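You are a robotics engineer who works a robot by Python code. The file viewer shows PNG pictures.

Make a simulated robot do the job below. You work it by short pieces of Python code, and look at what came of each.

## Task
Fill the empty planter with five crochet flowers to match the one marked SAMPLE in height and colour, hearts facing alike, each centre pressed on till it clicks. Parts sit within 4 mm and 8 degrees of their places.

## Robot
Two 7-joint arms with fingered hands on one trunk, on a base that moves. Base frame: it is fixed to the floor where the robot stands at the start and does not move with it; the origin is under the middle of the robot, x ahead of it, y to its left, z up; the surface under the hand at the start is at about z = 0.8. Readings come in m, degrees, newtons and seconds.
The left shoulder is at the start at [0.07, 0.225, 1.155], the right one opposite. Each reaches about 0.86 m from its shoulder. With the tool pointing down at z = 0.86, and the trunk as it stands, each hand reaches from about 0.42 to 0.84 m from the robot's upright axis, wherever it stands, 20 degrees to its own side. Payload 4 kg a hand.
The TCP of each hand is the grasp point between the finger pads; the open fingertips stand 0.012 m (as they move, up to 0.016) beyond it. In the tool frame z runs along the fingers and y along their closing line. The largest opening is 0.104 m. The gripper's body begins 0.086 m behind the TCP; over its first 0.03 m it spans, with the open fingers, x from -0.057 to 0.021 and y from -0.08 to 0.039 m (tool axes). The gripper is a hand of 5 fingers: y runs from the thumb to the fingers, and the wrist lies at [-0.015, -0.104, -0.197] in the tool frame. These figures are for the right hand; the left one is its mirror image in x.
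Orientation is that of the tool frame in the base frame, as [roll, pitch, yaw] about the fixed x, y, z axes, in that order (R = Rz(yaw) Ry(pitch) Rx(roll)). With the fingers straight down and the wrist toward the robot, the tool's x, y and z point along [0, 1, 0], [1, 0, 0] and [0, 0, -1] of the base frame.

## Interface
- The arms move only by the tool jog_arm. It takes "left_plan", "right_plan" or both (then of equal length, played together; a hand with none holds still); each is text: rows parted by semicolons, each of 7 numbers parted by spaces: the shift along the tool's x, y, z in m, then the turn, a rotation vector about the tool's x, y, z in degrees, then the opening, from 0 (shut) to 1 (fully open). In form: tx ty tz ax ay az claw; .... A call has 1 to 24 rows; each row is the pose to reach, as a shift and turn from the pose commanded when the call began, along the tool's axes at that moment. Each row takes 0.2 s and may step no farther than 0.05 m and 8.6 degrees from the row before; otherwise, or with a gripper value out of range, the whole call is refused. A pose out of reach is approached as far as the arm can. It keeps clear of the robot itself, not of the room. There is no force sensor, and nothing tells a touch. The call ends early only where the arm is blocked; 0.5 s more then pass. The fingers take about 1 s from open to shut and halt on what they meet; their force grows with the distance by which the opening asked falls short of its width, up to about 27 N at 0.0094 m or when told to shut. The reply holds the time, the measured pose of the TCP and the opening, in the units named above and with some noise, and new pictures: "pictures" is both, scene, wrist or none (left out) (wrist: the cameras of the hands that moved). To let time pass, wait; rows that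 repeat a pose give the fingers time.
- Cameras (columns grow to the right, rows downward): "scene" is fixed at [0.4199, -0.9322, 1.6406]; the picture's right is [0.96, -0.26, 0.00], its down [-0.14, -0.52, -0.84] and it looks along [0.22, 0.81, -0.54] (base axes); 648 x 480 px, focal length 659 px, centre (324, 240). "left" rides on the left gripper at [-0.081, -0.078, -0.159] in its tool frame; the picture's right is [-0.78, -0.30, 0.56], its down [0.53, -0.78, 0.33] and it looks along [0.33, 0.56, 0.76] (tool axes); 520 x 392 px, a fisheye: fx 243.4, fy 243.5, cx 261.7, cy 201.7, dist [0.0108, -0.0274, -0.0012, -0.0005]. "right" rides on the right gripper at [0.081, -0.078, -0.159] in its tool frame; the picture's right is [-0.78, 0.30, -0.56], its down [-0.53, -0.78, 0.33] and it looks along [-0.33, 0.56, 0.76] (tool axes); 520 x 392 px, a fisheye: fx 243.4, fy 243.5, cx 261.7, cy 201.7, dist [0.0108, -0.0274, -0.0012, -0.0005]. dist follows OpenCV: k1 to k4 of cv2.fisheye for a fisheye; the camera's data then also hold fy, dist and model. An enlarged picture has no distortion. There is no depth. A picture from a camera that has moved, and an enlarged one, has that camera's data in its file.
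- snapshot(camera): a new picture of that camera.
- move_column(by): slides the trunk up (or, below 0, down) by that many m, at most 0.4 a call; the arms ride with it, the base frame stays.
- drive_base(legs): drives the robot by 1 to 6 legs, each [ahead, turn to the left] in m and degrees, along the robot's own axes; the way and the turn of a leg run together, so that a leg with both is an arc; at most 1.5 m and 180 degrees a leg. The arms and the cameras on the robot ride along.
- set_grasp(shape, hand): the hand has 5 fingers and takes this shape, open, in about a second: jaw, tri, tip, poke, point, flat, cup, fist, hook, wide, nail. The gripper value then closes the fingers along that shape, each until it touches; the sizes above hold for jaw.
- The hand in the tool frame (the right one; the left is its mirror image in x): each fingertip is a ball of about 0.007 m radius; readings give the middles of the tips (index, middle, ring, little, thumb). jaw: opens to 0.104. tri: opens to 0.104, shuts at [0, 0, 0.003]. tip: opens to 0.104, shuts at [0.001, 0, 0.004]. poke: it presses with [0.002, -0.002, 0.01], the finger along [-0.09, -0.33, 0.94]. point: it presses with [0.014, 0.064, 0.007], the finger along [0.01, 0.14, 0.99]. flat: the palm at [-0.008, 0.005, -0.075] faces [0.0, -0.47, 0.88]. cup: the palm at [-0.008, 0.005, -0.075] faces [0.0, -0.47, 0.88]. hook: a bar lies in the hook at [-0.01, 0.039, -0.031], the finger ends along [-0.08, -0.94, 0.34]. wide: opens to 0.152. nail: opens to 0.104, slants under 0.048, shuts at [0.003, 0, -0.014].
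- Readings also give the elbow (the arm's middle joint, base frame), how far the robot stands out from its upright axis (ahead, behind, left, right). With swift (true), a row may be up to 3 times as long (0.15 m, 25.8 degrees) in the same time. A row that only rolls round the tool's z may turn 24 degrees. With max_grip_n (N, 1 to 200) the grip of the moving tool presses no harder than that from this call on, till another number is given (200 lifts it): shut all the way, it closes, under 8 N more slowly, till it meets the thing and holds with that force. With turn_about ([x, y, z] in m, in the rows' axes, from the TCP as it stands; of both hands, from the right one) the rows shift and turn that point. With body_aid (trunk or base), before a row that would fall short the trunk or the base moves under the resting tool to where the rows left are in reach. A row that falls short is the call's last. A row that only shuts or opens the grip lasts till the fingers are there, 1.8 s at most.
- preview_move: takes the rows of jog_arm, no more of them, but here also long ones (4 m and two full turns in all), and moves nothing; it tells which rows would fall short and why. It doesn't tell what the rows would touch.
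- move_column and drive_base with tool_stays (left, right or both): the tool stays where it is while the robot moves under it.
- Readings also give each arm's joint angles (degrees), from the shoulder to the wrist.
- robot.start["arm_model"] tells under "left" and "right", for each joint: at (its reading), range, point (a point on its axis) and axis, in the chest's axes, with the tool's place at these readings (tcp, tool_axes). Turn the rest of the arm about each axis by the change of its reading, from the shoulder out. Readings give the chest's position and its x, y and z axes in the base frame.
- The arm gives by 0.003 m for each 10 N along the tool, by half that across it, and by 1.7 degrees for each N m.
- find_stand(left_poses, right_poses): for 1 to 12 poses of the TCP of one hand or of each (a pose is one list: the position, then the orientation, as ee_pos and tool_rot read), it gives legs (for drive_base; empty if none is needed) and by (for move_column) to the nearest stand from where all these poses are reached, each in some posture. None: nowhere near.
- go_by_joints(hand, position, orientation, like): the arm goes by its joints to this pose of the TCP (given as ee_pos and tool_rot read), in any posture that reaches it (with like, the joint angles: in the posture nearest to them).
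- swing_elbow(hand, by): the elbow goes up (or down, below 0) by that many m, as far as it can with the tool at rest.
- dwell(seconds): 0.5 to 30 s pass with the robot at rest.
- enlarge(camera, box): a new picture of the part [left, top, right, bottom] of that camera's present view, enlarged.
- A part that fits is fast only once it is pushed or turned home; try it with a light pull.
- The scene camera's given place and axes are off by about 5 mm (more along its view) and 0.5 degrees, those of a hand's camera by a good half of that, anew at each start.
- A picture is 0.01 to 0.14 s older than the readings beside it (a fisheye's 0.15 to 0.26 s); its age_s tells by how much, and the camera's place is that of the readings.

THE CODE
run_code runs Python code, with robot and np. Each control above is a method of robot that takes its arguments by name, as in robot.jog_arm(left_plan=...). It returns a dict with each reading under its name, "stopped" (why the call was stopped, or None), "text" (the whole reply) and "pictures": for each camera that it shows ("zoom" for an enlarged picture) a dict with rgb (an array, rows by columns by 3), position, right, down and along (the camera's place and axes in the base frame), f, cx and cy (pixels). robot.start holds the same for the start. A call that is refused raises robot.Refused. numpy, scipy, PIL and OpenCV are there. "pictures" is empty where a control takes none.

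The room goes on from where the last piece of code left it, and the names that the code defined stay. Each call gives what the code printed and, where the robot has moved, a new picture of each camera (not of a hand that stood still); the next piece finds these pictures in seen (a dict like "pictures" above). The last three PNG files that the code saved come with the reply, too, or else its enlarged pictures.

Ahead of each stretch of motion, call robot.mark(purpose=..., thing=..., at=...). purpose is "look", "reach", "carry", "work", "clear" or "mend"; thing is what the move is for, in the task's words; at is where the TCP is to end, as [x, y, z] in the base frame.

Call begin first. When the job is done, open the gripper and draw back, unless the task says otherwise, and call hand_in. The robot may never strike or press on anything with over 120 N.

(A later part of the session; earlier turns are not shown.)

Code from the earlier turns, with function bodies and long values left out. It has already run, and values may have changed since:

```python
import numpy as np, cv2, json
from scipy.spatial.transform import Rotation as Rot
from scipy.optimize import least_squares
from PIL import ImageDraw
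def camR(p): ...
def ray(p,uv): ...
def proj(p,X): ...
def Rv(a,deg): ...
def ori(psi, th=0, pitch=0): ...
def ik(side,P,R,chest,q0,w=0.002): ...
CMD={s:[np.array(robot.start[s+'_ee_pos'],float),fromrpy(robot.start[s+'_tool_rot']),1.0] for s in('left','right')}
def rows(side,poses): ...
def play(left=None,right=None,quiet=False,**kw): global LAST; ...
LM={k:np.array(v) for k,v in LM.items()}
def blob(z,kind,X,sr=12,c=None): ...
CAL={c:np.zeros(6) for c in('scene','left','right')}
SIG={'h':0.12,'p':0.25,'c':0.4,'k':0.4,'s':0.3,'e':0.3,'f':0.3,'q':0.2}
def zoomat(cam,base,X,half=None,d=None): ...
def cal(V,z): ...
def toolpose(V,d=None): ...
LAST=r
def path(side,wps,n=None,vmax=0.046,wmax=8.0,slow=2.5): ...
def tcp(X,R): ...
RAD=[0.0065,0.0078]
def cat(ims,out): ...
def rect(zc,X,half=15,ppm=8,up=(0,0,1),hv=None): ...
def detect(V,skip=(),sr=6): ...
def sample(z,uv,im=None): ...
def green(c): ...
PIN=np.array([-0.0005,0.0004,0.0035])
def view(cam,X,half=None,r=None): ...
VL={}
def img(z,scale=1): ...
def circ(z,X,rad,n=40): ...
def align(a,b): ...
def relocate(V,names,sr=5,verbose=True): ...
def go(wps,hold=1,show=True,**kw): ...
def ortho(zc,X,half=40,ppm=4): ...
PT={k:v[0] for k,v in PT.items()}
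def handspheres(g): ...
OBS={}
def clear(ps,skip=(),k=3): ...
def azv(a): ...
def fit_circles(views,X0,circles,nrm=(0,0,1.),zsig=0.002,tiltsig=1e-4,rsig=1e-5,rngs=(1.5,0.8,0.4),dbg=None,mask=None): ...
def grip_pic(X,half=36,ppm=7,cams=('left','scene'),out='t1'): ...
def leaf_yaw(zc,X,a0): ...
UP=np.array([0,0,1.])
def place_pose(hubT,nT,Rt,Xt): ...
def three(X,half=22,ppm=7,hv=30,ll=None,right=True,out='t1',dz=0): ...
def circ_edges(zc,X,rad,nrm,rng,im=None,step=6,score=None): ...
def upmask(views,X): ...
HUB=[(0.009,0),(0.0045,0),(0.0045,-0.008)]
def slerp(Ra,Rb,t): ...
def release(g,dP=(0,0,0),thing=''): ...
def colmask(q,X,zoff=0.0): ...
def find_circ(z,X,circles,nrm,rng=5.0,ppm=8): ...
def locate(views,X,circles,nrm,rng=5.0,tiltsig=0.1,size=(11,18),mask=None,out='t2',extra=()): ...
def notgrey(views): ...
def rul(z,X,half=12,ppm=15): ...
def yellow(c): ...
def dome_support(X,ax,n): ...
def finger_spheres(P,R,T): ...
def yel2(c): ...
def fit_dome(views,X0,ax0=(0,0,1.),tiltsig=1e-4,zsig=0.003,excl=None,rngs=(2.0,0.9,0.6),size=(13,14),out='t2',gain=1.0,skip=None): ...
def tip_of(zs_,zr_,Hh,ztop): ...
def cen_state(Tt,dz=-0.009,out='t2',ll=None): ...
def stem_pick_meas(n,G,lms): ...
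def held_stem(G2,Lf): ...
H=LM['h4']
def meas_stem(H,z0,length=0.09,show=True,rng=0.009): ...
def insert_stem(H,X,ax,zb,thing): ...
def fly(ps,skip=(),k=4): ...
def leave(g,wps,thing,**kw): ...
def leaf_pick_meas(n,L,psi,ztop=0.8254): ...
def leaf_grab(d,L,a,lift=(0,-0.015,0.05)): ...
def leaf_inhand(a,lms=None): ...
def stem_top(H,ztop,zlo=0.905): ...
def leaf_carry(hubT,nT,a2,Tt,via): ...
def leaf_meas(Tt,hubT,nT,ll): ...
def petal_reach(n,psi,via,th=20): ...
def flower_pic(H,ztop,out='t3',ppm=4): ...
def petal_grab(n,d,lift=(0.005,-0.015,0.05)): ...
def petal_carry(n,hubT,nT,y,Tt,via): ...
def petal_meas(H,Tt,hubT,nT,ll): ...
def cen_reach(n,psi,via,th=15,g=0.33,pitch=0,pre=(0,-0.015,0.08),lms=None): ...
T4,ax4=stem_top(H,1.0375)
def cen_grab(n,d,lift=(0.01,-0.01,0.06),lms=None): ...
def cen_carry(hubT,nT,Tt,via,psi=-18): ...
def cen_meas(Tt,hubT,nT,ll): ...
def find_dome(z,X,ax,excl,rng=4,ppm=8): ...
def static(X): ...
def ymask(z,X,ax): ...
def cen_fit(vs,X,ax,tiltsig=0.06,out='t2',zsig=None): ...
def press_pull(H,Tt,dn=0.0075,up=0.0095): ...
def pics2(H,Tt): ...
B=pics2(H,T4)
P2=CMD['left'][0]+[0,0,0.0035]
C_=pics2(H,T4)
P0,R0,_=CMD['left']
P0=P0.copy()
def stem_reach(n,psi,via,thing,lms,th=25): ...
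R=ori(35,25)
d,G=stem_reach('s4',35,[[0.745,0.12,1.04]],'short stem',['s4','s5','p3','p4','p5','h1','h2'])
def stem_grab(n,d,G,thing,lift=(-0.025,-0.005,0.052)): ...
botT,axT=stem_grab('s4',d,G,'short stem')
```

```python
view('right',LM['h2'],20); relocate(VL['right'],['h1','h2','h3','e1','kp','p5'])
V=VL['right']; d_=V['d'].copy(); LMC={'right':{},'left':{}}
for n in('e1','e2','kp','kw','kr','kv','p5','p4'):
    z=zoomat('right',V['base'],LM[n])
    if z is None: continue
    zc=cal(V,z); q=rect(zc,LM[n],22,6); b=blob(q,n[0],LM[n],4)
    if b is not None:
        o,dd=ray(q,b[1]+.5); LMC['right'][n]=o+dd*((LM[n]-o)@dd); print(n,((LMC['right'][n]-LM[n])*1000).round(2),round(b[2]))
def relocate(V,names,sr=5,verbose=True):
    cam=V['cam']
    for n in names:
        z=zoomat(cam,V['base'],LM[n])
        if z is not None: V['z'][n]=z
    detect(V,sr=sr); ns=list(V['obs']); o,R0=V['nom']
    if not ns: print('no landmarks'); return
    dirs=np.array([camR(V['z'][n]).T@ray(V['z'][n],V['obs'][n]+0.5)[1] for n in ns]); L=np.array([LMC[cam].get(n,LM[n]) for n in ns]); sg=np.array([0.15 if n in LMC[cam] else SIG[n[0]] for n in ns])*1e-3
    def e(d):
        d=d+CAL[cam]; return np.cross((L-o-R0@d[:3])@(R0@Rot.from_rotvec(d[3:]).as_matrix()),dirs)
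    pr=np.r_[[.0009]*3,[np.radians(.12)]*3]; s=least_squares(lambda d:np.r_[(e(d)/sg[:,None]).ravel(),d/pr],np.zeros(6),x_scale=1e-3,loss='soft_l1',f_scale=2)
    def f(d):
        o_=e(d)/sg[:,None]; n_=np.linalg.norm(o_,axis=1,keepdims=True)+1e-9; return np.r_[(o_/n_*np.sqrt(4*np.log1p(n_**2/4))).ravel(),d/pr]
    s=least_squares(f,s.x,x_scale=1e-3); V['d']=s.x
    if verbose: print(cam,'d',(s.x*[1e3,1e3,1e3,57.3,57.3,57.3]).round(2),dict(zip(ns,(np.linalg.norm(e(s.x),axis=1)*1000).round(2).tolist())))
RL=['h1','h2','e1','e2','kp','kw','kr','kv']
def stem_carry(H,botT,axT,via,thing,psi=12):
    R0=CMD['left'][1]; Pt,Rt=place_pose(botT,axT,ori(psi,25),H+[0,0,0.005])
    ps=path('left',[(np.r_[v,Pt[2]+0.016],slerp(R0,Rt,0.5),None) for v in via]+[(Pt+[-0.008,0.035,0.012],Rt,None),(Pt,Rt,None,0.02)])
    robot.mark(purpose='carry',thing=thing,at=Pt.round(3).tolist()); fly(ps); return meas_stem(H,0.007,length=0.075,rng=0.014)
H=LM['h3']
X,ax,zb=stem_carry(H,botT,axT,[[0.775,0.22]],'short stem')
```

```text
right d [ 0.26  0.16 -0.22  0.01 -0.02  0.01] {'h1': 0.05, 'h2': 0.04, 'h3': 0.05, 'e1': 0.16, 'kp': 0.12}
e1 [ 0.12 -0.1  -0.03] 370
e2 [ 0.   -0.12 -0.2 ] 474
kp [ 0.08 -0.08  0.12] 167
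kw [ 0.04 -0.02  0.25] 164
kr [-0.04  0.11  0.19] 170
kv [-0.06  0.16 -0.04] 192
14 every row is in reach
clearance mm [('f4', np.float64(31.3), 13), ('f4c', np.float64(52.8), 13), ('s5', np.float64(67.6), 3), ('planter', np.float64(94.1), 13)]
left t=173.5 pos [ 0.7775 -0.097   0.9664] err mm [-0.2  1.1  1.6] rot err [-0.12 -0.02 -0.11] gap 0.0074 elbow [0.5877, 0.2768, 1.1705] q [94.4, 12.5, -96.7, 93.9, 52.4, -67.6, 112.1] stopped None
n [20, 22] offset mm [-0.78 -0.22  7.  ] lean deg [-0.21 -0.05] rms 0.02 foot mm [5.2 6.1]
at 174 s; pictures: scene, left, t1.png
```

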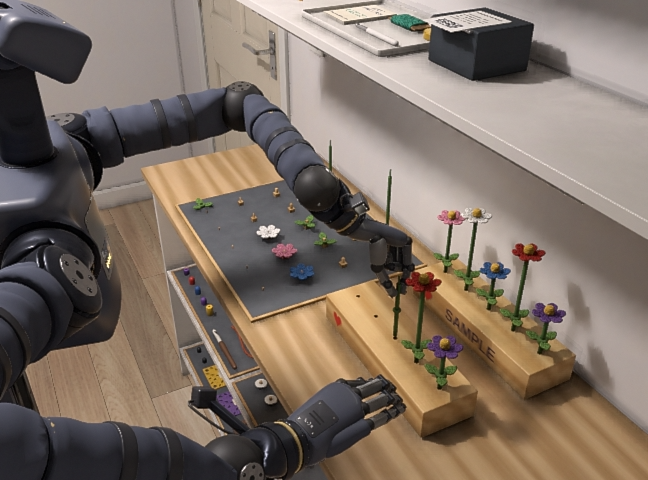

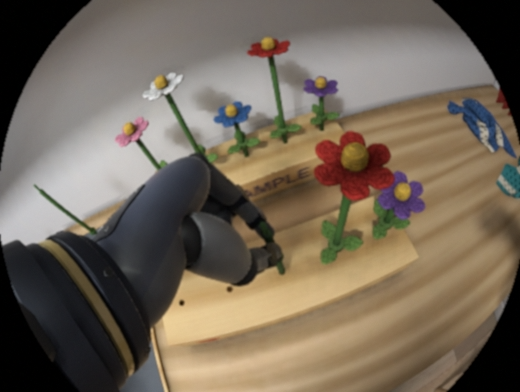

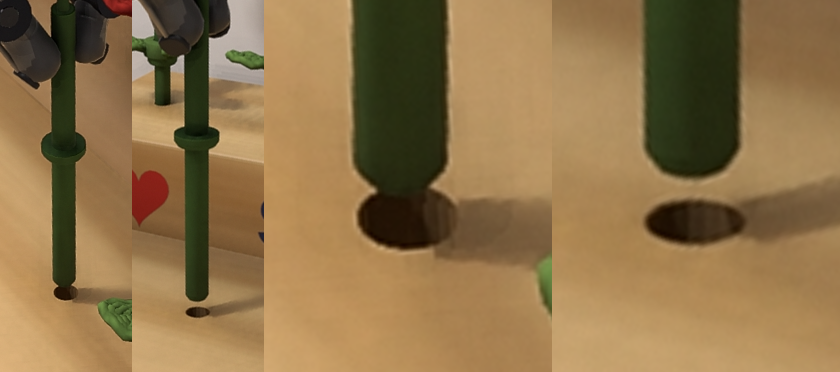

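```python
ok=insert_stem(H,X,ax,zb,'short stem')
OBS['f3']=(H[0],H[1],0.004,0.8,0.958)
flower_pic(H,0.96,out='t1',ppm=3.5)
chest=np.array(LAST['chest position']); L=np.array([*PT['L1'][:2],0.8165])
for psi in(-46.4,73.6):
    R=ori(psi,22); Pg=tcp(L+0.0082*azv(psi-90),R)
    ps=path('left',[([0.66,0.2,0.97],slerp(CMD['left'][1],R,0.6),0.45),(Pg+[0.01,-0.02,0.08],R,0.5),(Pg,R,0.5,0.03)],vmax=0.049)
    print(psi,robot.preview_move(left_plan=rows('left',ps[::2][-23:]+ps[-1:]))['text'].split('\n')[0],ik('left',Pg,R,chest,np.array([80,90,-100,100,100,-40,0.]))[0].round(0)); clear(ps[-3:],skip=('L1',))
```

```text
left t=174.6 pos [ 0.7774 -0.0963  0.9544] err mm [-1.1  1.6  2.3] rot err [-0.12 -0.02 -0.11] gap 0.0074 elbow [0.5868, 0.277, 1.1614] q [93.0, 12.5, -97.3, 93.7, 50.9, -67.0, 112.6] stopped None
  tips [-0.0022, 0.0081, 0.0029] [0.0002, -0.0101, 0.0022]
n [21, 24] offset mm [-0.29 -0.31  0.  ] lean deg [-0.35 -0.18] rms 0.02 foot mm [-0.7  0. ]
left t=175.9 pos [ 0.7782 -0.0972  0.9266] err mm [-0.9  0.4  3.3] rot err [-0.12 -0.02 -0.11] gap 0.0074 elbow [0.5903, 0.2759, 1.1532] q [90.4, 12.1, -99.6, 93.0, 47.4, -65.0, 114.6] stopped None
  tips [-0.0022, 0.0081, 0.0029] [0.0002, -0.0101, 0.0022]
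n [16, 15] offset mm [-0.37 -0.46  0.  ] lean deg [-0.12 -0.08] rms 0.10 foot mm [-0.6 -0.1]
collar 883.54 884.09
-46.4 every row is in reach [ 52.  94. -86.  72. 149. -72. -84.]
clearance mm [('mat', np.float64(15.1), 2), ('red', np.float64(31.8), 2), ('purple', np.float64(96.7), 2)]
73.6 left hand would fall short: row 6, 7, 8, 9 (row 6: joint 4 at its end (1 is at the shoulder); short by 0.023 m and 1.0 degrees; another posture of the arm reaches the last pose; with body_aid the robot looks for a place from which the rows are in reach) [  64.  112. -106.  126.   16.  -47.  138.]
clearance mm [('mat', np.float64(15.1), 2), ('red', np.float64(76.0), 0), ('purple', np.float64(119.7), 0)]
at 176 s; pictures: scene, left, t1.png
```

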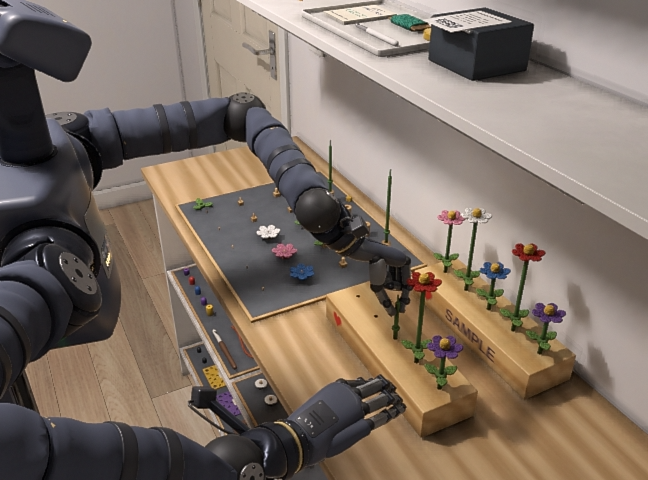

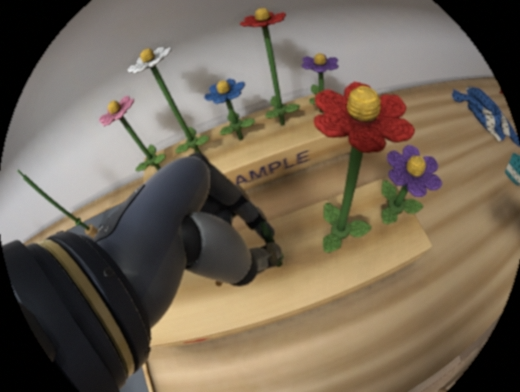

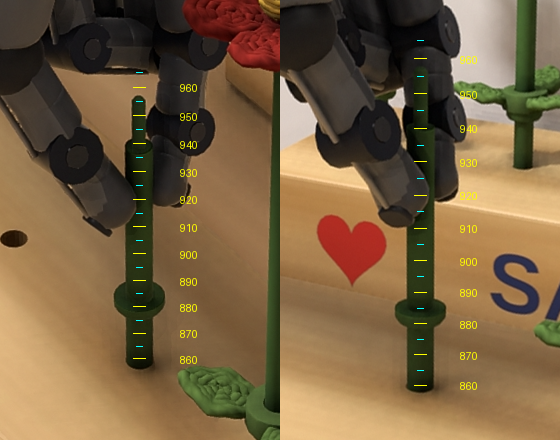

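```python
P0,R0,_=CMD['left']; P0=P0.copy()
leave(0.27,[(P0+0.03*azv(102)+[0,0,0.017],R0,0.3,0.025)],'short stem')
def leaf_reach(n,psi,th,via,zp=0.8200,pre=(0,-0.02,0.08)):
    R0=CMD['left'][1]; R=ori(psi,th); L=np.array([*PT[n][:2],zp]); Pg=tcp(L+0.0082*azv(psi-90),R)+[0.001,-0.0005,0]
    ps=path('left',[(np.array(via),slerp(R0,R,0.55),0.45),(Pg+pre,R,0.5),(Pg+[0,0,0.033],R,0.5,0.028),(Pg,R,0.5,0.017)],vmax=0.049)
    robot.mark(purpose='reach',thing='leaves',at=Pg.round(3).tolist()); fly(ps,skip=(n,)); return L
psi=-46.4; L=leaf_reach('L1',psi,22,[0.66,0.2,0.96],zp=0.817,pre=(0.012,-0.02,0.075))
d,a=leaf_pick_meas('L1',L,psi,ztop=0.8167)
T3,ax3=stem_top(H,0.9572)
```

```text
23 every row is in reach
clearance mm [('mat', np.float64(15.6), 22), ('red', np.float64(31.1), 22), ('f3', np.float64(40.6), 0), ('planter', np.float64(72.7), 0)]
left t=182.7 pos [0.5017 0.5538 0.8208] err mm [-0.6  1.   0.7] rot err [-0.34  0.09 -0.12] gap 0.0515 elbow [0.2523, 0.5551, 1.1388] q [92.2, 94.9, -121.2, 72.1, 143.2, -75.3, -80.7] stopped None
left d [ 0.22 -0.36 -1.07  0.08  0.04 -0.07] {'p1': 0.11, 'p2': 0.04, 'p3': 0.04, 'p4': 0.14, 'p5': 0.11, 'h1': 0.02, 'e1': 0.06}
locate: ray miss [0.01, 0.01] inliers 0.74 lean [-0. -0.]
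hub [0.5059 0.5578 0.816 ] yaw of leaf -136.4 shift mm [-0.07  1.07 -7.28] tool-cmd [-1.2 -0.1  2. ]
tip-hole mm [ 0.02 -0.27] lean [-0.03 -0.06] [17, 17, 13, 12] rms 0.02
at 183 s; pictures: scene, left, t2.png, t1.png
```

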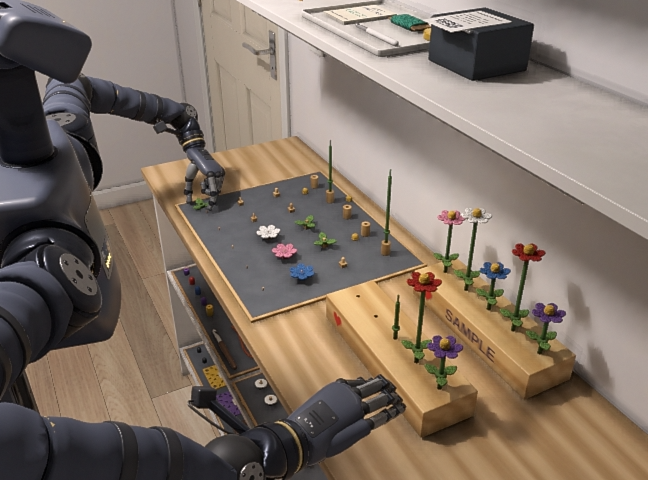

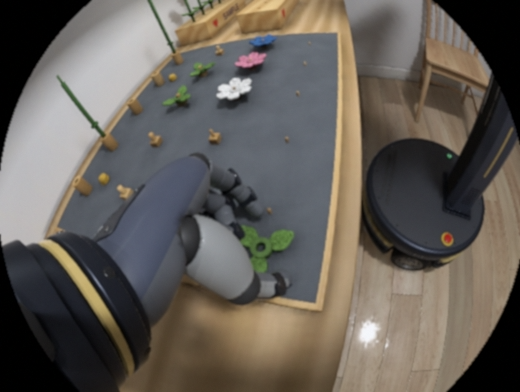

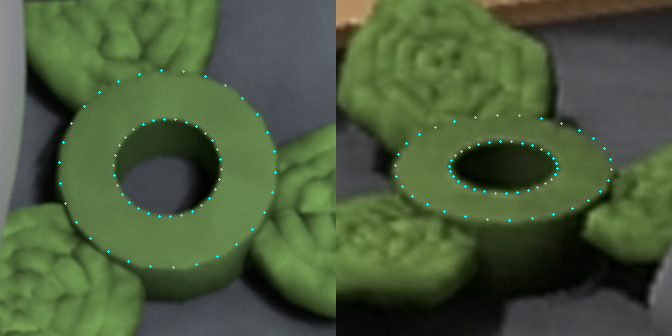

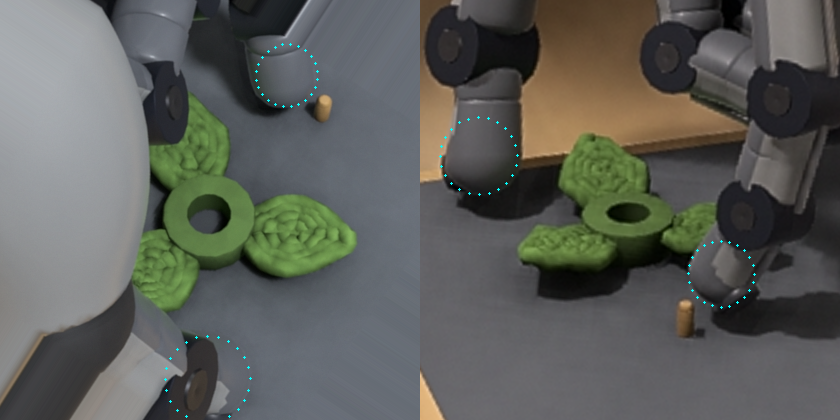

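```python
Pn=CMD['left'][0]+[d[0],d[1],-0.0041]; R=CMD['left'][1]
robot.mark(purpose='reach',thing='leaves',at=Pn.round(3).tolist())
r=play(left=[(Pn+[0,0,0.0015],R,0.44),(Pn,R,0.36),(Pn,R,0.07),(Pn-[0,0,0.002],R,0.07),(Pn-[0,0,0.004],R,0.07),(Pn-[0,0,0.0045],R,0.07)],max_grip_n=5); print(r['left_fingertips'][0],r['left_fingertips'][4])
zl,zs=grip_pic(np.r_[L[:2],0.813],half=32,ppm=7)
```

```text
left t=184.7 pos [0.5007 0.5549 0.819 ] err mm [-1.5  1.   7.5] rot err [ 0.13  0.26 -0.11] gap 0.0129 elbow [0.2564, 0.5537, 1.1406] q [91.6, 94.3, -121.6, 71.3, 143.8, -74.9, -81.4] stopped None
[-0.0023, 0.0061, 0.003] [-0.0029, -0.0157, 0.0028]
at 185 s; pictures: scene, left, t1.png
```

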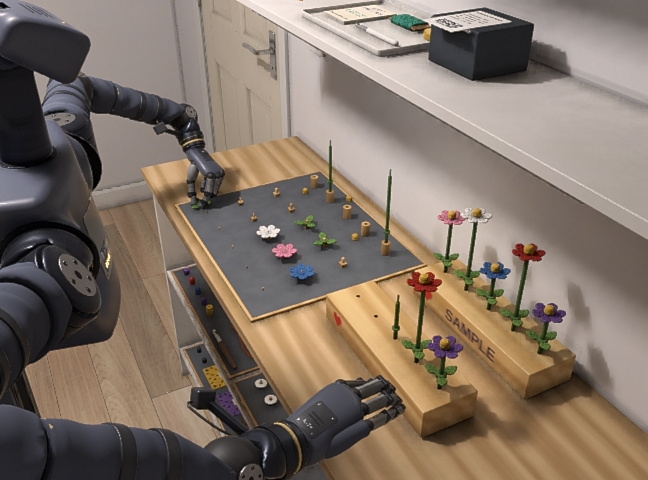

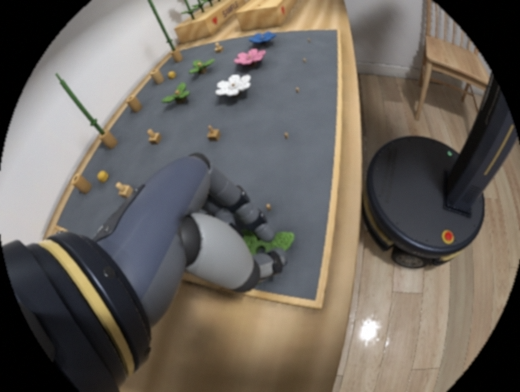

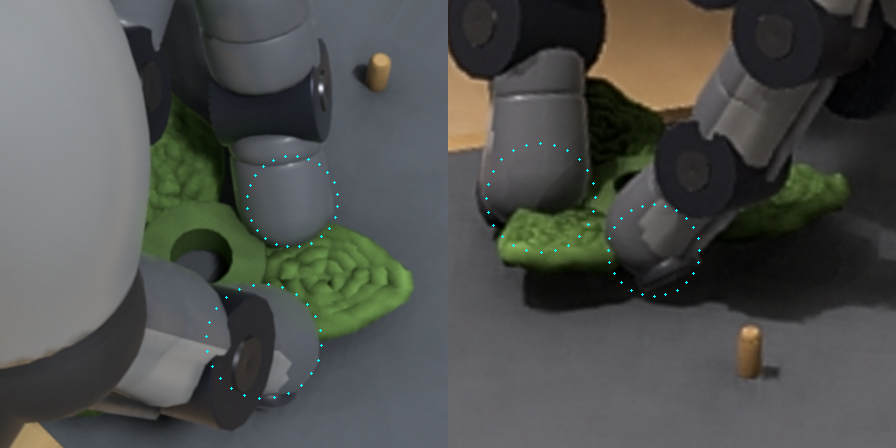

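```python
P0=CMD['left'][0].copy()
robot.mark(purpose='carry',thing='leaves',at=(P0+[0.01,-0.008,0.04]).round(3).tolist())
go([(P0+[0,0,0.016],None,None,0.008),(P0+[0.01,-0.008,0.04],None,None,0.02)],hold=0)
hubT,nT,a2=leaf_inhand(a)
```

```text
left t=186.0 pos [0.5102 0.546  0.8547] err mm [-2.   0.1  3.2] rot err [-0.14  0.01  0.04] gap 0.0078 elbow [0.2446, 0.5538, 1.143] q [93.6, 96.8, -115.2, 75.5, 138.6, -78.1, -74.1] stopped None
  tips [-0.0017, 0.0056, 0.004] [-0.0008, -0.0152, 0.0027]
left d [ 0.81  0.6   0.16 -0.04  0.09  0.06] {'p2': 0.08, 'p3': 0.05, 'p4': 0.07, 'p5': 0.09, 'h1': 0.05, 'h2': 0.07, 'e1': 0.12}
locate: ray miss [2.1, 2.1] inliers 0.58 lean [-4.  -1.4]
hub in tool [ 8.4 -2.6 -5.6] yaw -145.8
at 186 s; pictures: scene, left, t2.png, t1.png
```

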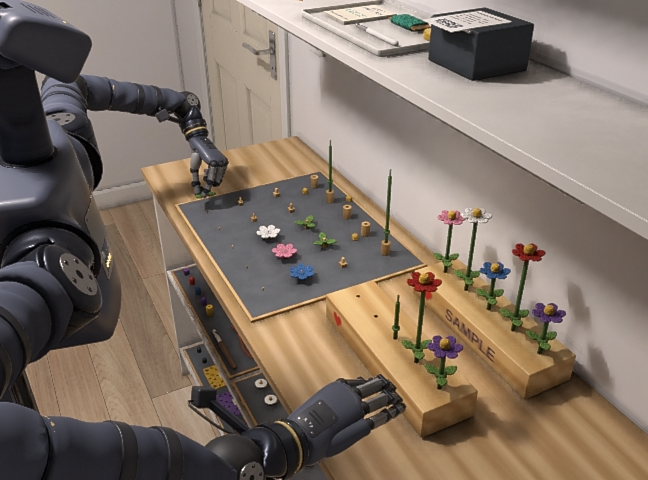

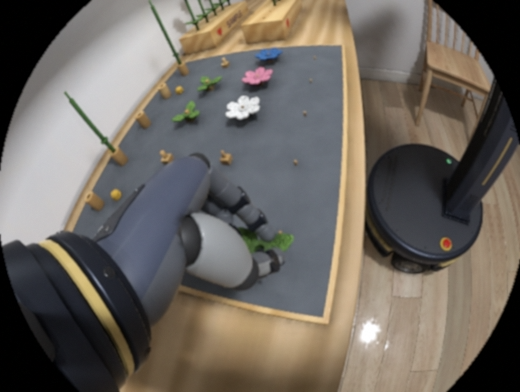

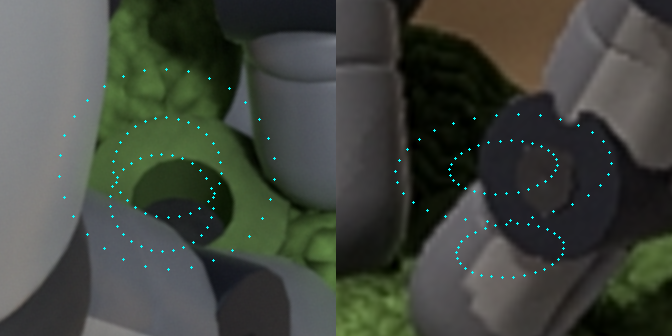

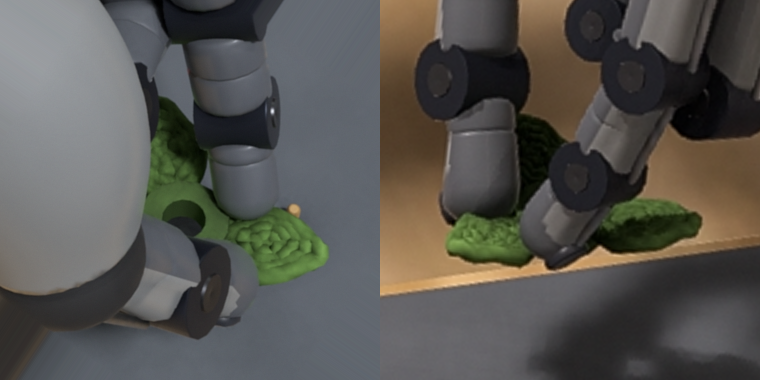

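```python
c=CMD['left'][0]+CMD['left'][1]@np.array([0.006,0,-0.004])
zl=cal(VL['left'],zoomat('left',VL['left']['base'],c,45)); zs=view('scene',c); P,Rr=toolpose(VL['left'])
ql,qs=rect(zl,c,38,11),rect(zs,c,42,11)
o,dd=ray(rect(zl,c,38,5),(185,215)); X0=o+dd*((c-o)@dd+0.004)
dbg=[14,12]; X,nr,rs,q=fit_circles([zl],X0,HUB,tiltsig=0.1,zsig=0.0005,dbg=dbg,rngs=(0.9,0.6,0.4),mask=lambda vi,ci,e:green(sample(zl,np.array([e[1]-e[2]*e[4]*0.7,e[1]+e[2]*e[4]*0.7]))).max()>0.05 and upmask([zl],X0)(vi,ci,e)); print(Rr.T@(X-P)*1000,np.degrees(nr[:2]),q)
o,dd=ray(zl,proj(zl,X)); pts=[]
im=img(qs); dr=ImageDraw.Draw(im); a_=leaf_yaw(zl,X,-143); print(a_)
for k,col in((-0.003,(255,0,0)),(0,(0,255,255)),(0.003,(255,255,0))):
    Y=X+dd*k; print(k,(Rr.T@(Y-P)*1000).round(1),'hub top above pinch',round((Y-P-Rr@PIN)[2]*1000,1))
    for b in(0,120,240):
        u,v=proj(qs,Y+0.0305*azv(a_+b)-[0,0,0.0005]); dr.ellipse([u-2,v-2,u+2,v+2],fill=col)
T=P+np.array(LAST['left_fingertips'])[[0,4]]@Rr.T
for u,v in circ(qs,T[0],RAD[0],24)+circ(qs,T[1],RAD[1],24): dr.ellipse([u-1,v-1,u+1,v+1],fill=(255,255,255))
cat([dbg[2],im.crop((0,200,924,700))],'t1')
```

```text
[10.1861 -2.1783  2.0742] [-0.0111 -2.6799] 0.7444444444444445
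-138.6735294117647
-0.003 [ 8.9 -3.4 -0.3] hub top above pinch 0.0
0 [10.2 -2.2  2.1] hub top above pinch -2.7
0.003 [11.5 -1.   4.5] hub top above pinch -5.5
at 186 s; pictures: t1.png
```

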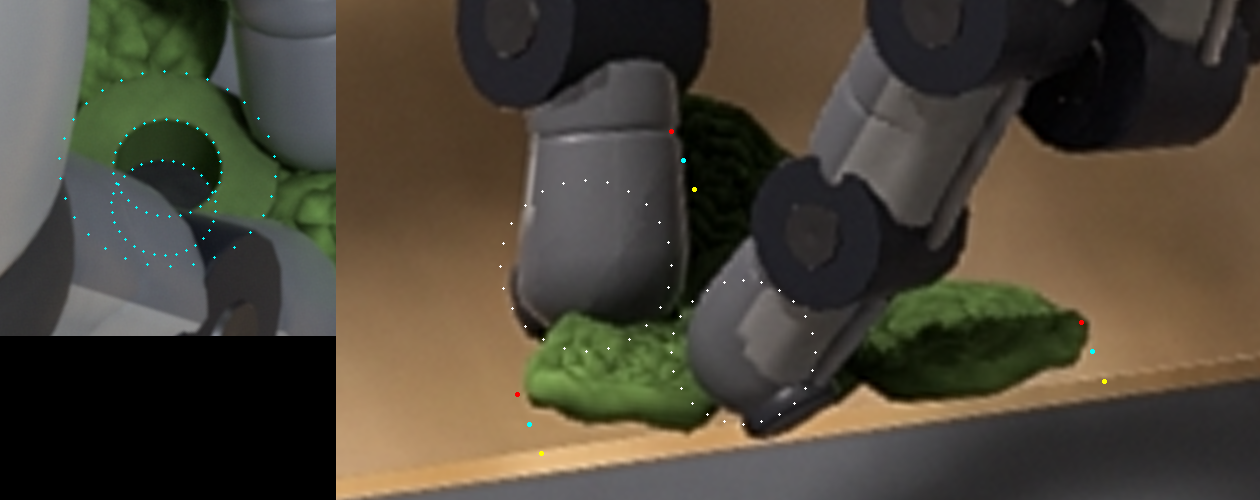

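```python
Y=X+dd*(-0.0035); pin=np.array([0.6032,0.541,0.8174]); P0=CMD['left'][0].copy(); dxy=np.r_[(pin-Y)[:2],0]; dz=pin[2]+0.008+0.0005-Y[2]; print(Y,dxy,dz)
robot.mark(purpose='mend',thing='leaves',at=(P0+dxy+[0,0,dz]).round(3).tolist())
go([(P0+dxy+[0,0,-0.006],None,None,0.035),(P0+dxy+[0,0,dz],None,None,0.009)],slow=1.8,hold=0)
zl,zs=grip_pic(pin+[0,0,0.005],half=32,ppm=7)
```

```text
[0.5136 0.5546 0.85  ] [ 0.0896 -0.0136  0.    ] -0.02409781955921575
left t=187.7 pos [0.6017 0.5331 0.8296] err mm [-0.1  0.8  2.2] rot err [-0.2  -0.06 -0.02] gap 0.0055 elbow [0.3396, 0.5475, 1.1361] q [86.0, 79.6, -115.4, 60.6, 149.0, -74.7, -77.3] stopped None
  tips [-0.0017, 0.0056, 0.004] [-0.0023, -0.015, 0.003]
at 188 s; pictures: scene, left, t1.png
```

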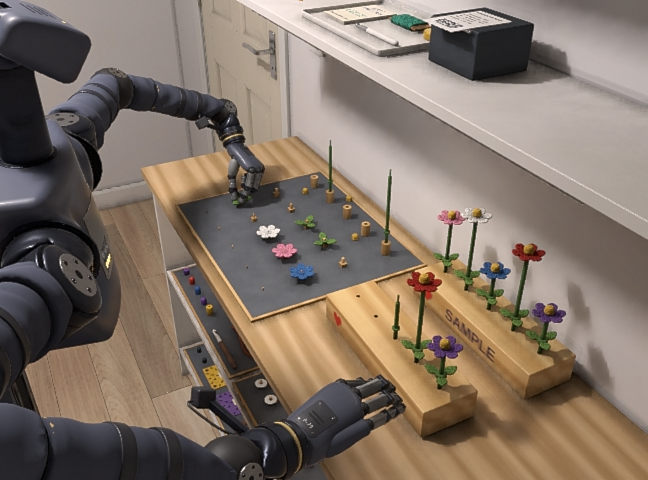

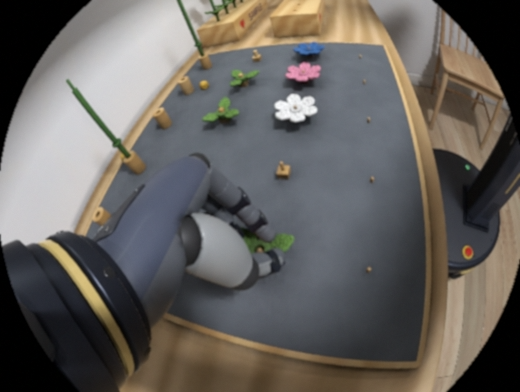

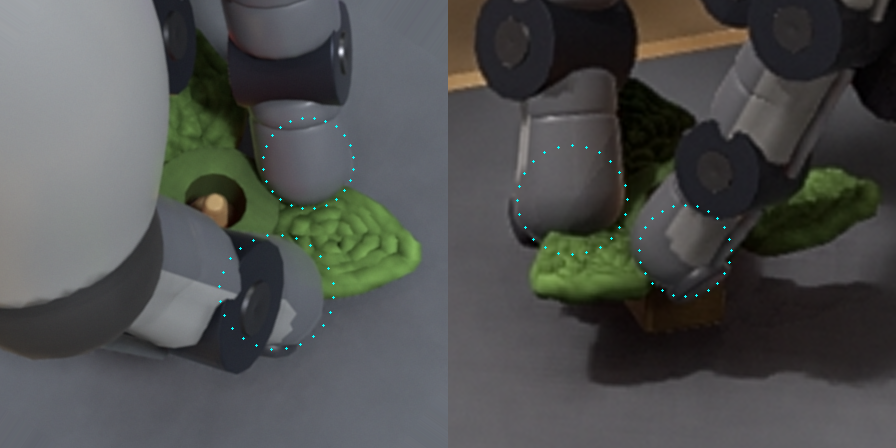

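```python
P0,R,_=CMD['left']; P0=P0.copy(); y_=R[:,1]; P1=P0-[0,0,0.002]; P2=P1-0.003*y_-[0,0,0.0035]
robot.mark(purpose='mend',thing='leaves',at=P2.round(3).tolist())
r=play(left=[(P1,R,0.07),(P1,R,0.07),(P1,R,0.4),(0.5*(P1+P2),R,0.42),(P2,R,0.42),(P2,R,0.42)])
L=np.r_[pin[:2],0.8212]; d,a=leaf_pick_meas('L1',L,-48)
```

```text
left t=190.0 pos [0.5988 0.5348 0.8246] err mm [-0.9  0.3  2.7] rot err [-0.27  0.02 -0.12] gap 0.0438 elbow [0.3401, 0.5479, 1.1333] q [85.0, 79.4, -115.5, 60.2, 149.6, -74.4, -78.3] stopped None
left d [ 0.16 -1.65 -0.48  0.04  0.04 -0.09] {'p1': 0.05, 'p2': 0.1, 'p3': 0.1, 'p4': 0.07, 'p5': 0.09, 'h1': 0.02}
locate: ray miss [0.15, 0.15] inliers 0.67 lean [-0. -0.]
hub [0.6041 0.5414 0.8259] yaw of leaf -134.1 shift mm [0.47 3.99 0.12] tool-cmd [-0.8 -1.5  2.8]
at 190 s; pictures: scene, left, t2.png, t1.png
```

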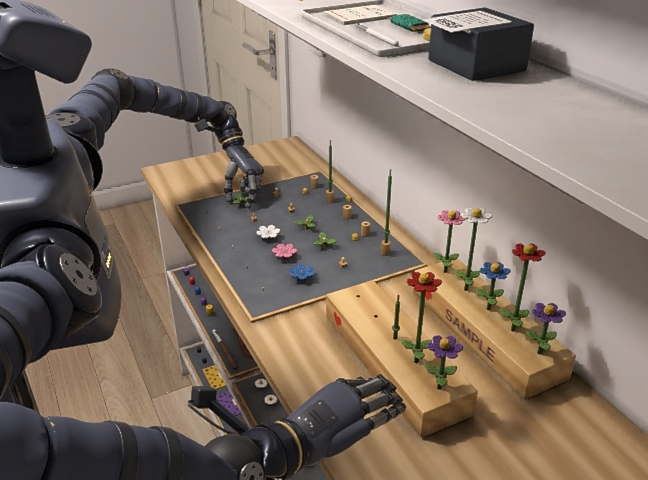

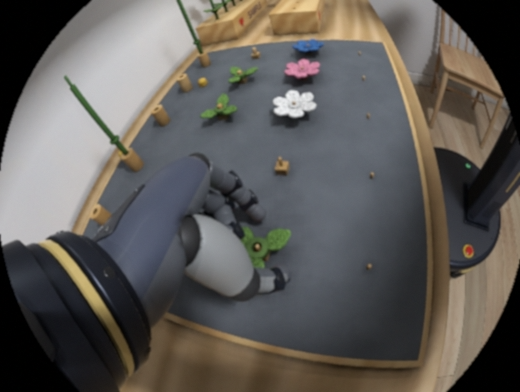

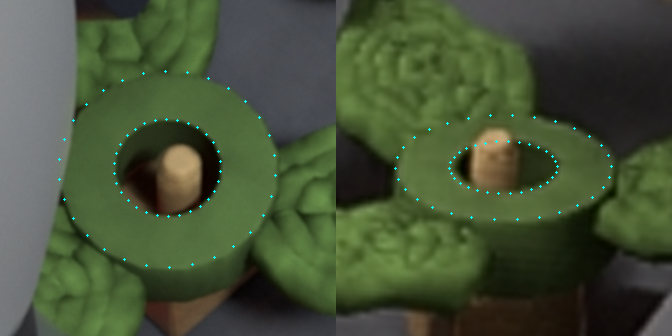

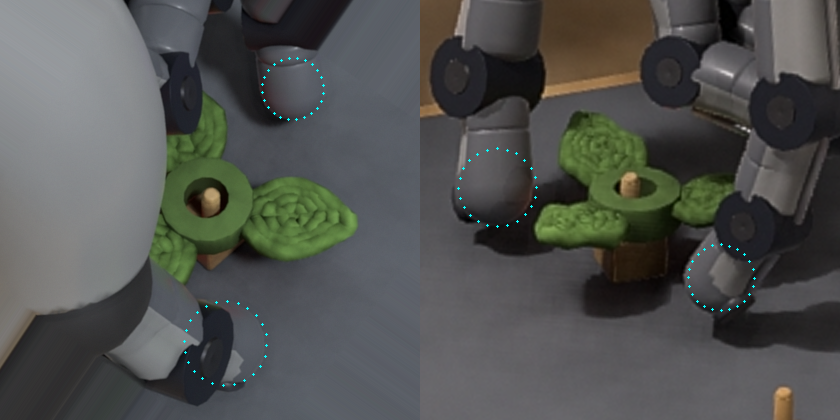

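```python
def leaf_grab(d,L,a,lift=(0,-0.015,0.05),turn=0.0):
    Pn=CMD['left'][0]+d; R=CMD['left'][1]
    robot.mark(purpose='reach',thing='leaves',at=Pn.round(3).tolist())
    r=play(left=[(Pn-0.3*d,R,0.4),(Pn,R,0.36),(Pn,R,0.33),(Pn,R,0.065),(Pn,R,0.065)],max_grip_n=6,quiet=True); print('closed',r['left_finger_gap'],r['left_fingertips'][0],r['left_fingertips'][4])
    T=np.array(r['left_fingertips']); 
    if T[0,1]-T[4,1]>0.031: grip_pic(L); print('NOT NESTED'); return None
    robot.mark(purpose='carry',thing='leaves',at=(Pn+lift).round(3).tolist())
    go([(Pn+[0,0,0.014],None,None,0.007),(Pn+lift,Rv(UP,turn+1e-9)@R,None,0.03)])
    return leaf_inhand(a+turn)
hubT,nT,a2=leaf_grab(d,L,a,lift=(0.02,-0.06,0.07),turn=26); OBS.pop('L1')
```

```text
closed 0.0121 [-0.0004, 0.0106, 0.0037] [0.0, -0.0126, 0.0028]
left t=194.1 pos [0.6195 0.4784 0.8942] err mm [-0.7 -0.1  2.2] rot err [-0.28  0.1  -0.1 ] gap 0.0108 elbow [0.253, 0.5535, 1.1456] q [92.9, 94.9, -106.4, 90.4, 130.0, -54.6, -35.0] stopped None
  tips [-0.0004, 0.0106, 0.0037] [-0.0002, -0.0122, 0.0032]
left d [ 0.02  0.88  0.21 -0.24  0.05  0.27] {'p1': 0.25, 'p2': 0.04, 'p3': 0.13, 'p4': 0.11, 'p5': 0.09, 'h1': 0.1, 'e1': 0.41}
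locate: ray miss [0.39, 0.39] inliers 0.54 lean [0.6 0.2]
hub in tool [ 7.1  0.2 -6.5] yaw -112.7
at 194 s; pictures: scene, left, t2.png, t1.png
```

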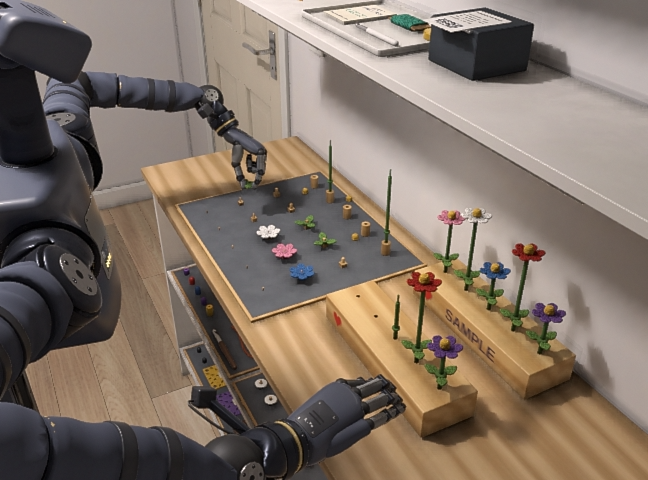

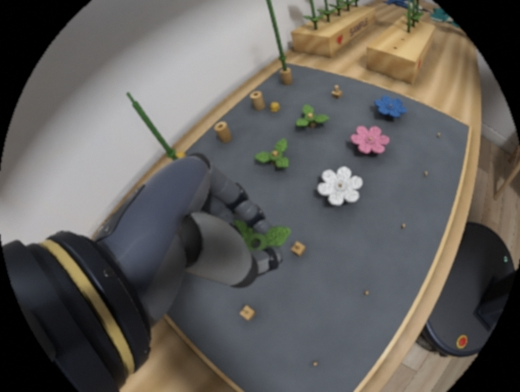

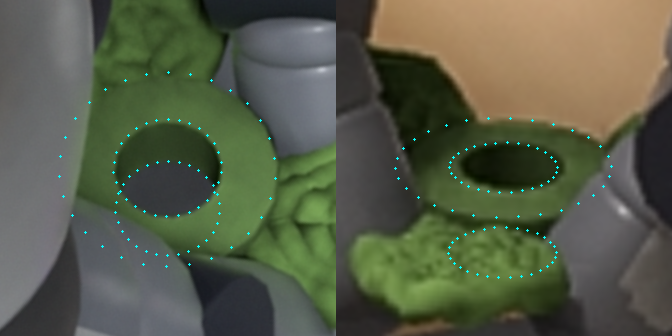

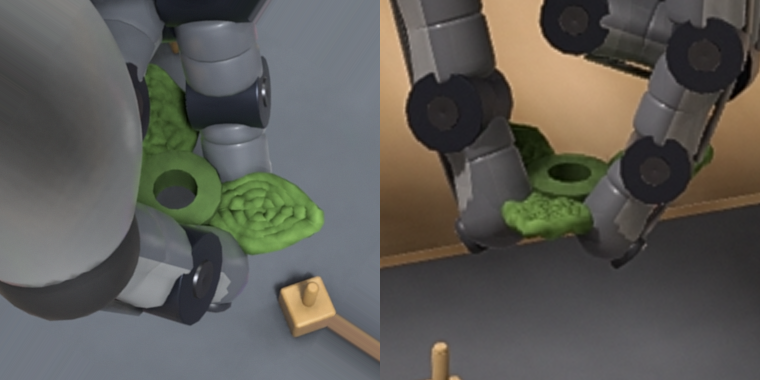

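```python
LL=['h1','h2','kv','kr','kb','kw','e1']
leaf_carry(hubT,nT,a2,T3,[0.69,0.24,0.965])
X,nr=leaf_meas(T3,hubT,nT,LL); T3b,_=stem_top(H,0.9572)
```

```text
17 every row is in reach
clearance mm [('f3', np.float64(2.0), 14), ('f4', np.float64(17.1), 16), ('f4c', np.float64(38.6), 16), ('purple', np.float64(59.9), 0)]
left t=197.8 pos [ 0.7763 -0.1072  0.9673] err mm [0.6 1.5 2.5] rot err [ 0.18  0.01 -0.08] gap 0.0113 elbow [0.5832, 0.2897, 1.1851] q [96.9, 14.9, -100.0, 88.2, 69.3, -47.4, 76.2] stopped None
left d [ 0.78  0.41 -2.69  0.01 -0.01  0.02] {'h1': 0.1, 'h2': 0.07, 'kv': 0.68, 'kr': 0.45, 'kb': 0.9, 'kw': 0.61, 'e1': 0.45}
locate: ray miss [0.23, 0.23] inliers 0.68 lean [0.7 0.2]
hub-tip mm [-0.46  0.95 11.55] in tool [ 8.8  1.7 -3.6]
tip-hole mm [-0.09 -0.57] lean [-0.02 -0.07] [17, 17, 5, 13] rms 0.02
at 198 s; pictures: scene, left, t1.png, t2.png
```

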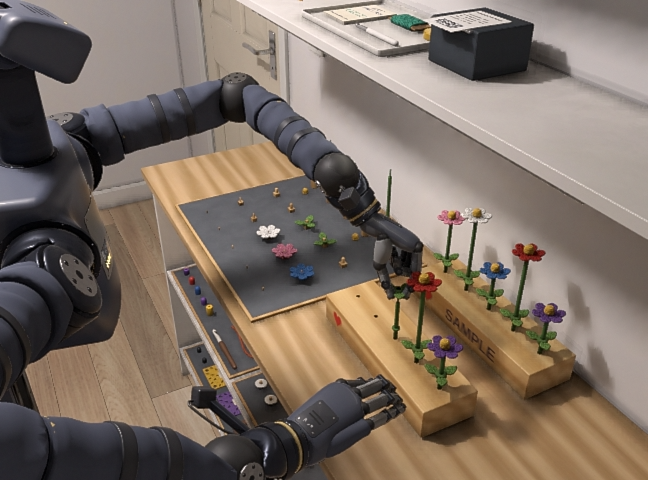

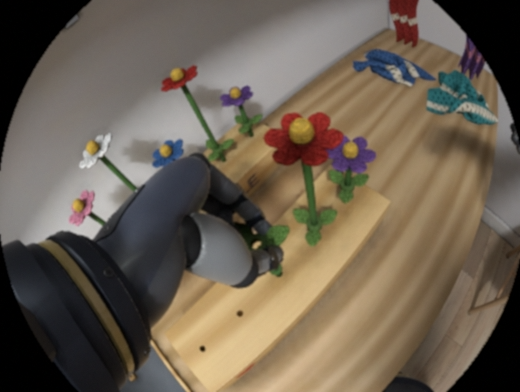

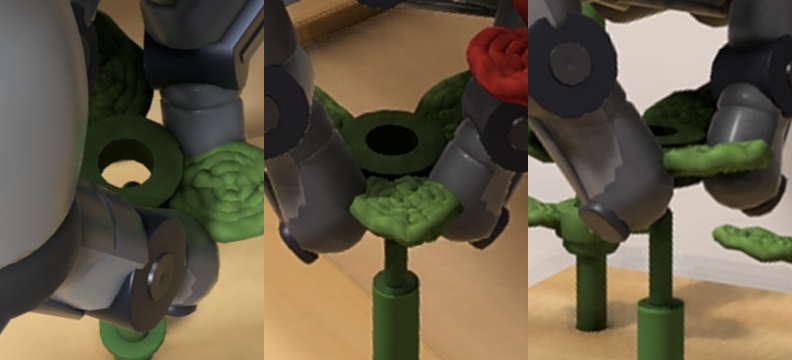

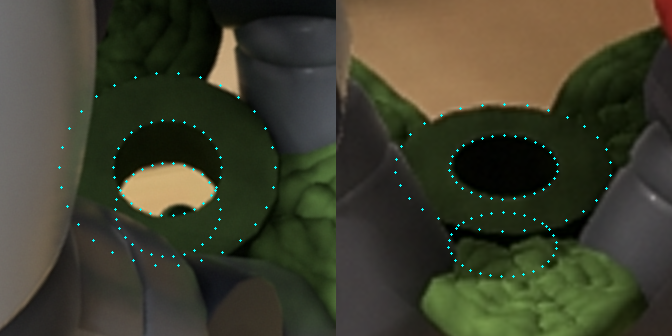

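```python
def leaf_down(X,Tt,dxy,H):
    Pn=CMD['left'][0]+np.r_[dxy,0]; h=X[2]-0.008-(Tt[2]-0.0172); tot=X[2]-0.8932
    robot.mark(purpose='carry',thing='leaves',at=(Pn-[0,0,tot]).round(3).tolist())
    go([(Pn-[0,0,0.004],None,None,0.004),(Pn-[0,0,h-0.003],None,None,0.008),(Pn-[0,0,h+0.005],None,None,0.005),(Pn-[0,0,tot],None,None,0.016)])
    three(np.r_[H[:2],0.905],half=26,ppm=5,hv=40,ll=['h1','h2','kv','kr','kb'])
leaf_down(X,T3,[0.00045,-0.00105],H)
```

```text
left t=199.9 pos [ 0.774  -0.1101  0.893 ] err mm [-2.1 -0.4  3.7] rot err [ 0.11 -0.26 -0.07] gap 0.0119 elbow [0.5881, 0.2866, 1.1452] q [90.5, 13.6, -104.6, 86.3, 60.2, -41.8, 81.1] stopped None
  tips [-0.0002, 0.0107, 0.003] [-0.0006, -0.0119, 0.0022]
left d [ 0.39  0.01 -1.68  0.08 -0.01  0.  ] {'h1': 0.01, 'h2': 0.04, 'kv': 0.21, 'kr': 0.16, 'kb': 0.04}
at 200 s; pictures: scene, left, t1.png
```

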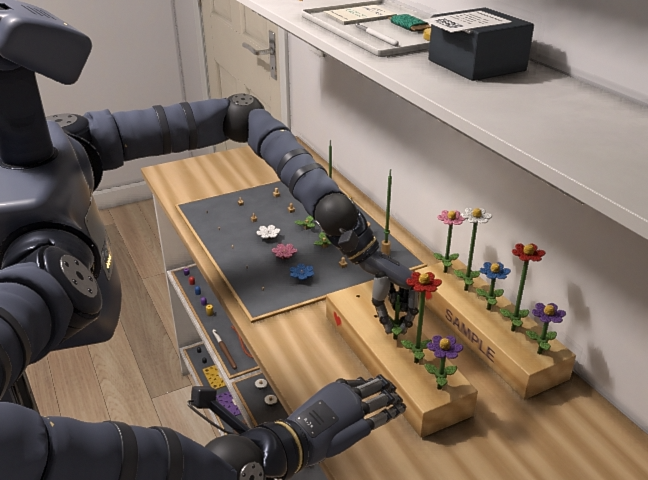

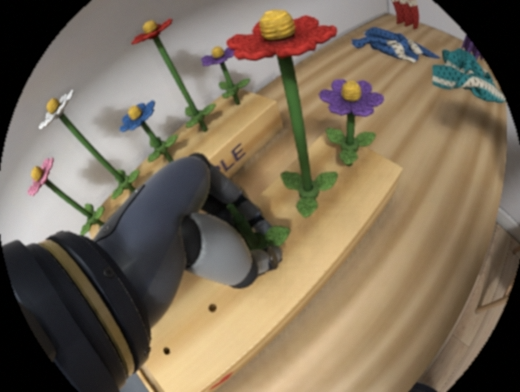

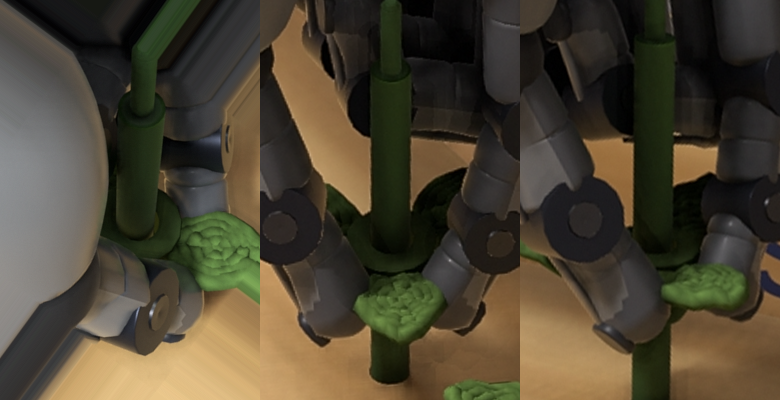

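```python
P0,R0,_=CMD['left']; P0=P0.copy()
leave(0.2,[(P0+[0,0,0.017],R0,0.21,0.012),(P0+0.04*azv(80)+[0,0,0.04],R0,0.26,0.025)],'leaves')
d=petal_reach('blue',-8.2,[0.72,0.07,0.94])
T3,ax3=stem_top(H,0.9572); flower_pic(H,0.96,ppm=3)
```

```text
13 every row is in reach
clearance mm [('pink', np.float64(18.8), 12), ('mat', np.float64(23.1), 12), ('f3', np.float64(31.6), 0), ('L4', np.float64(36.6), 12)]
left t=205.0 pos [0.6763 0.1902 0.8303] err mm [-0.7 -0.2  2.9] rot err [-0.31 -0.05 -0.07] gap 0.0707 elbow [0.4168, 0.5152, 1.1343] q [86.2, 65.4, -113.6, 119.6, 43.4, -32.5, 77.4] stopped None
left d [ 0.09 -0.86 -1.94  0.08  0.07 -0.03] {'p5': 0.13, 'h1': 0.04, 'h2': 0.02, 'e1': 0.2}
locate: ray miss [0.05, 0.05] inliers 0.88 lean [0. 0.]
hub [0.6773 0.1884 0.8255] yaw (21.0, 0.19) shift mm [ 1.09  0.42 -2.96] tool-cmd [-0.9 -0.7  3.5]
tip-hole mm [0.07 0.09] lean [-0.03 -0.06] [17, 17, 12, 12] rms 0.04
at 205 s; pictures: scene, left, t2.png, t1.png, t3.png
```

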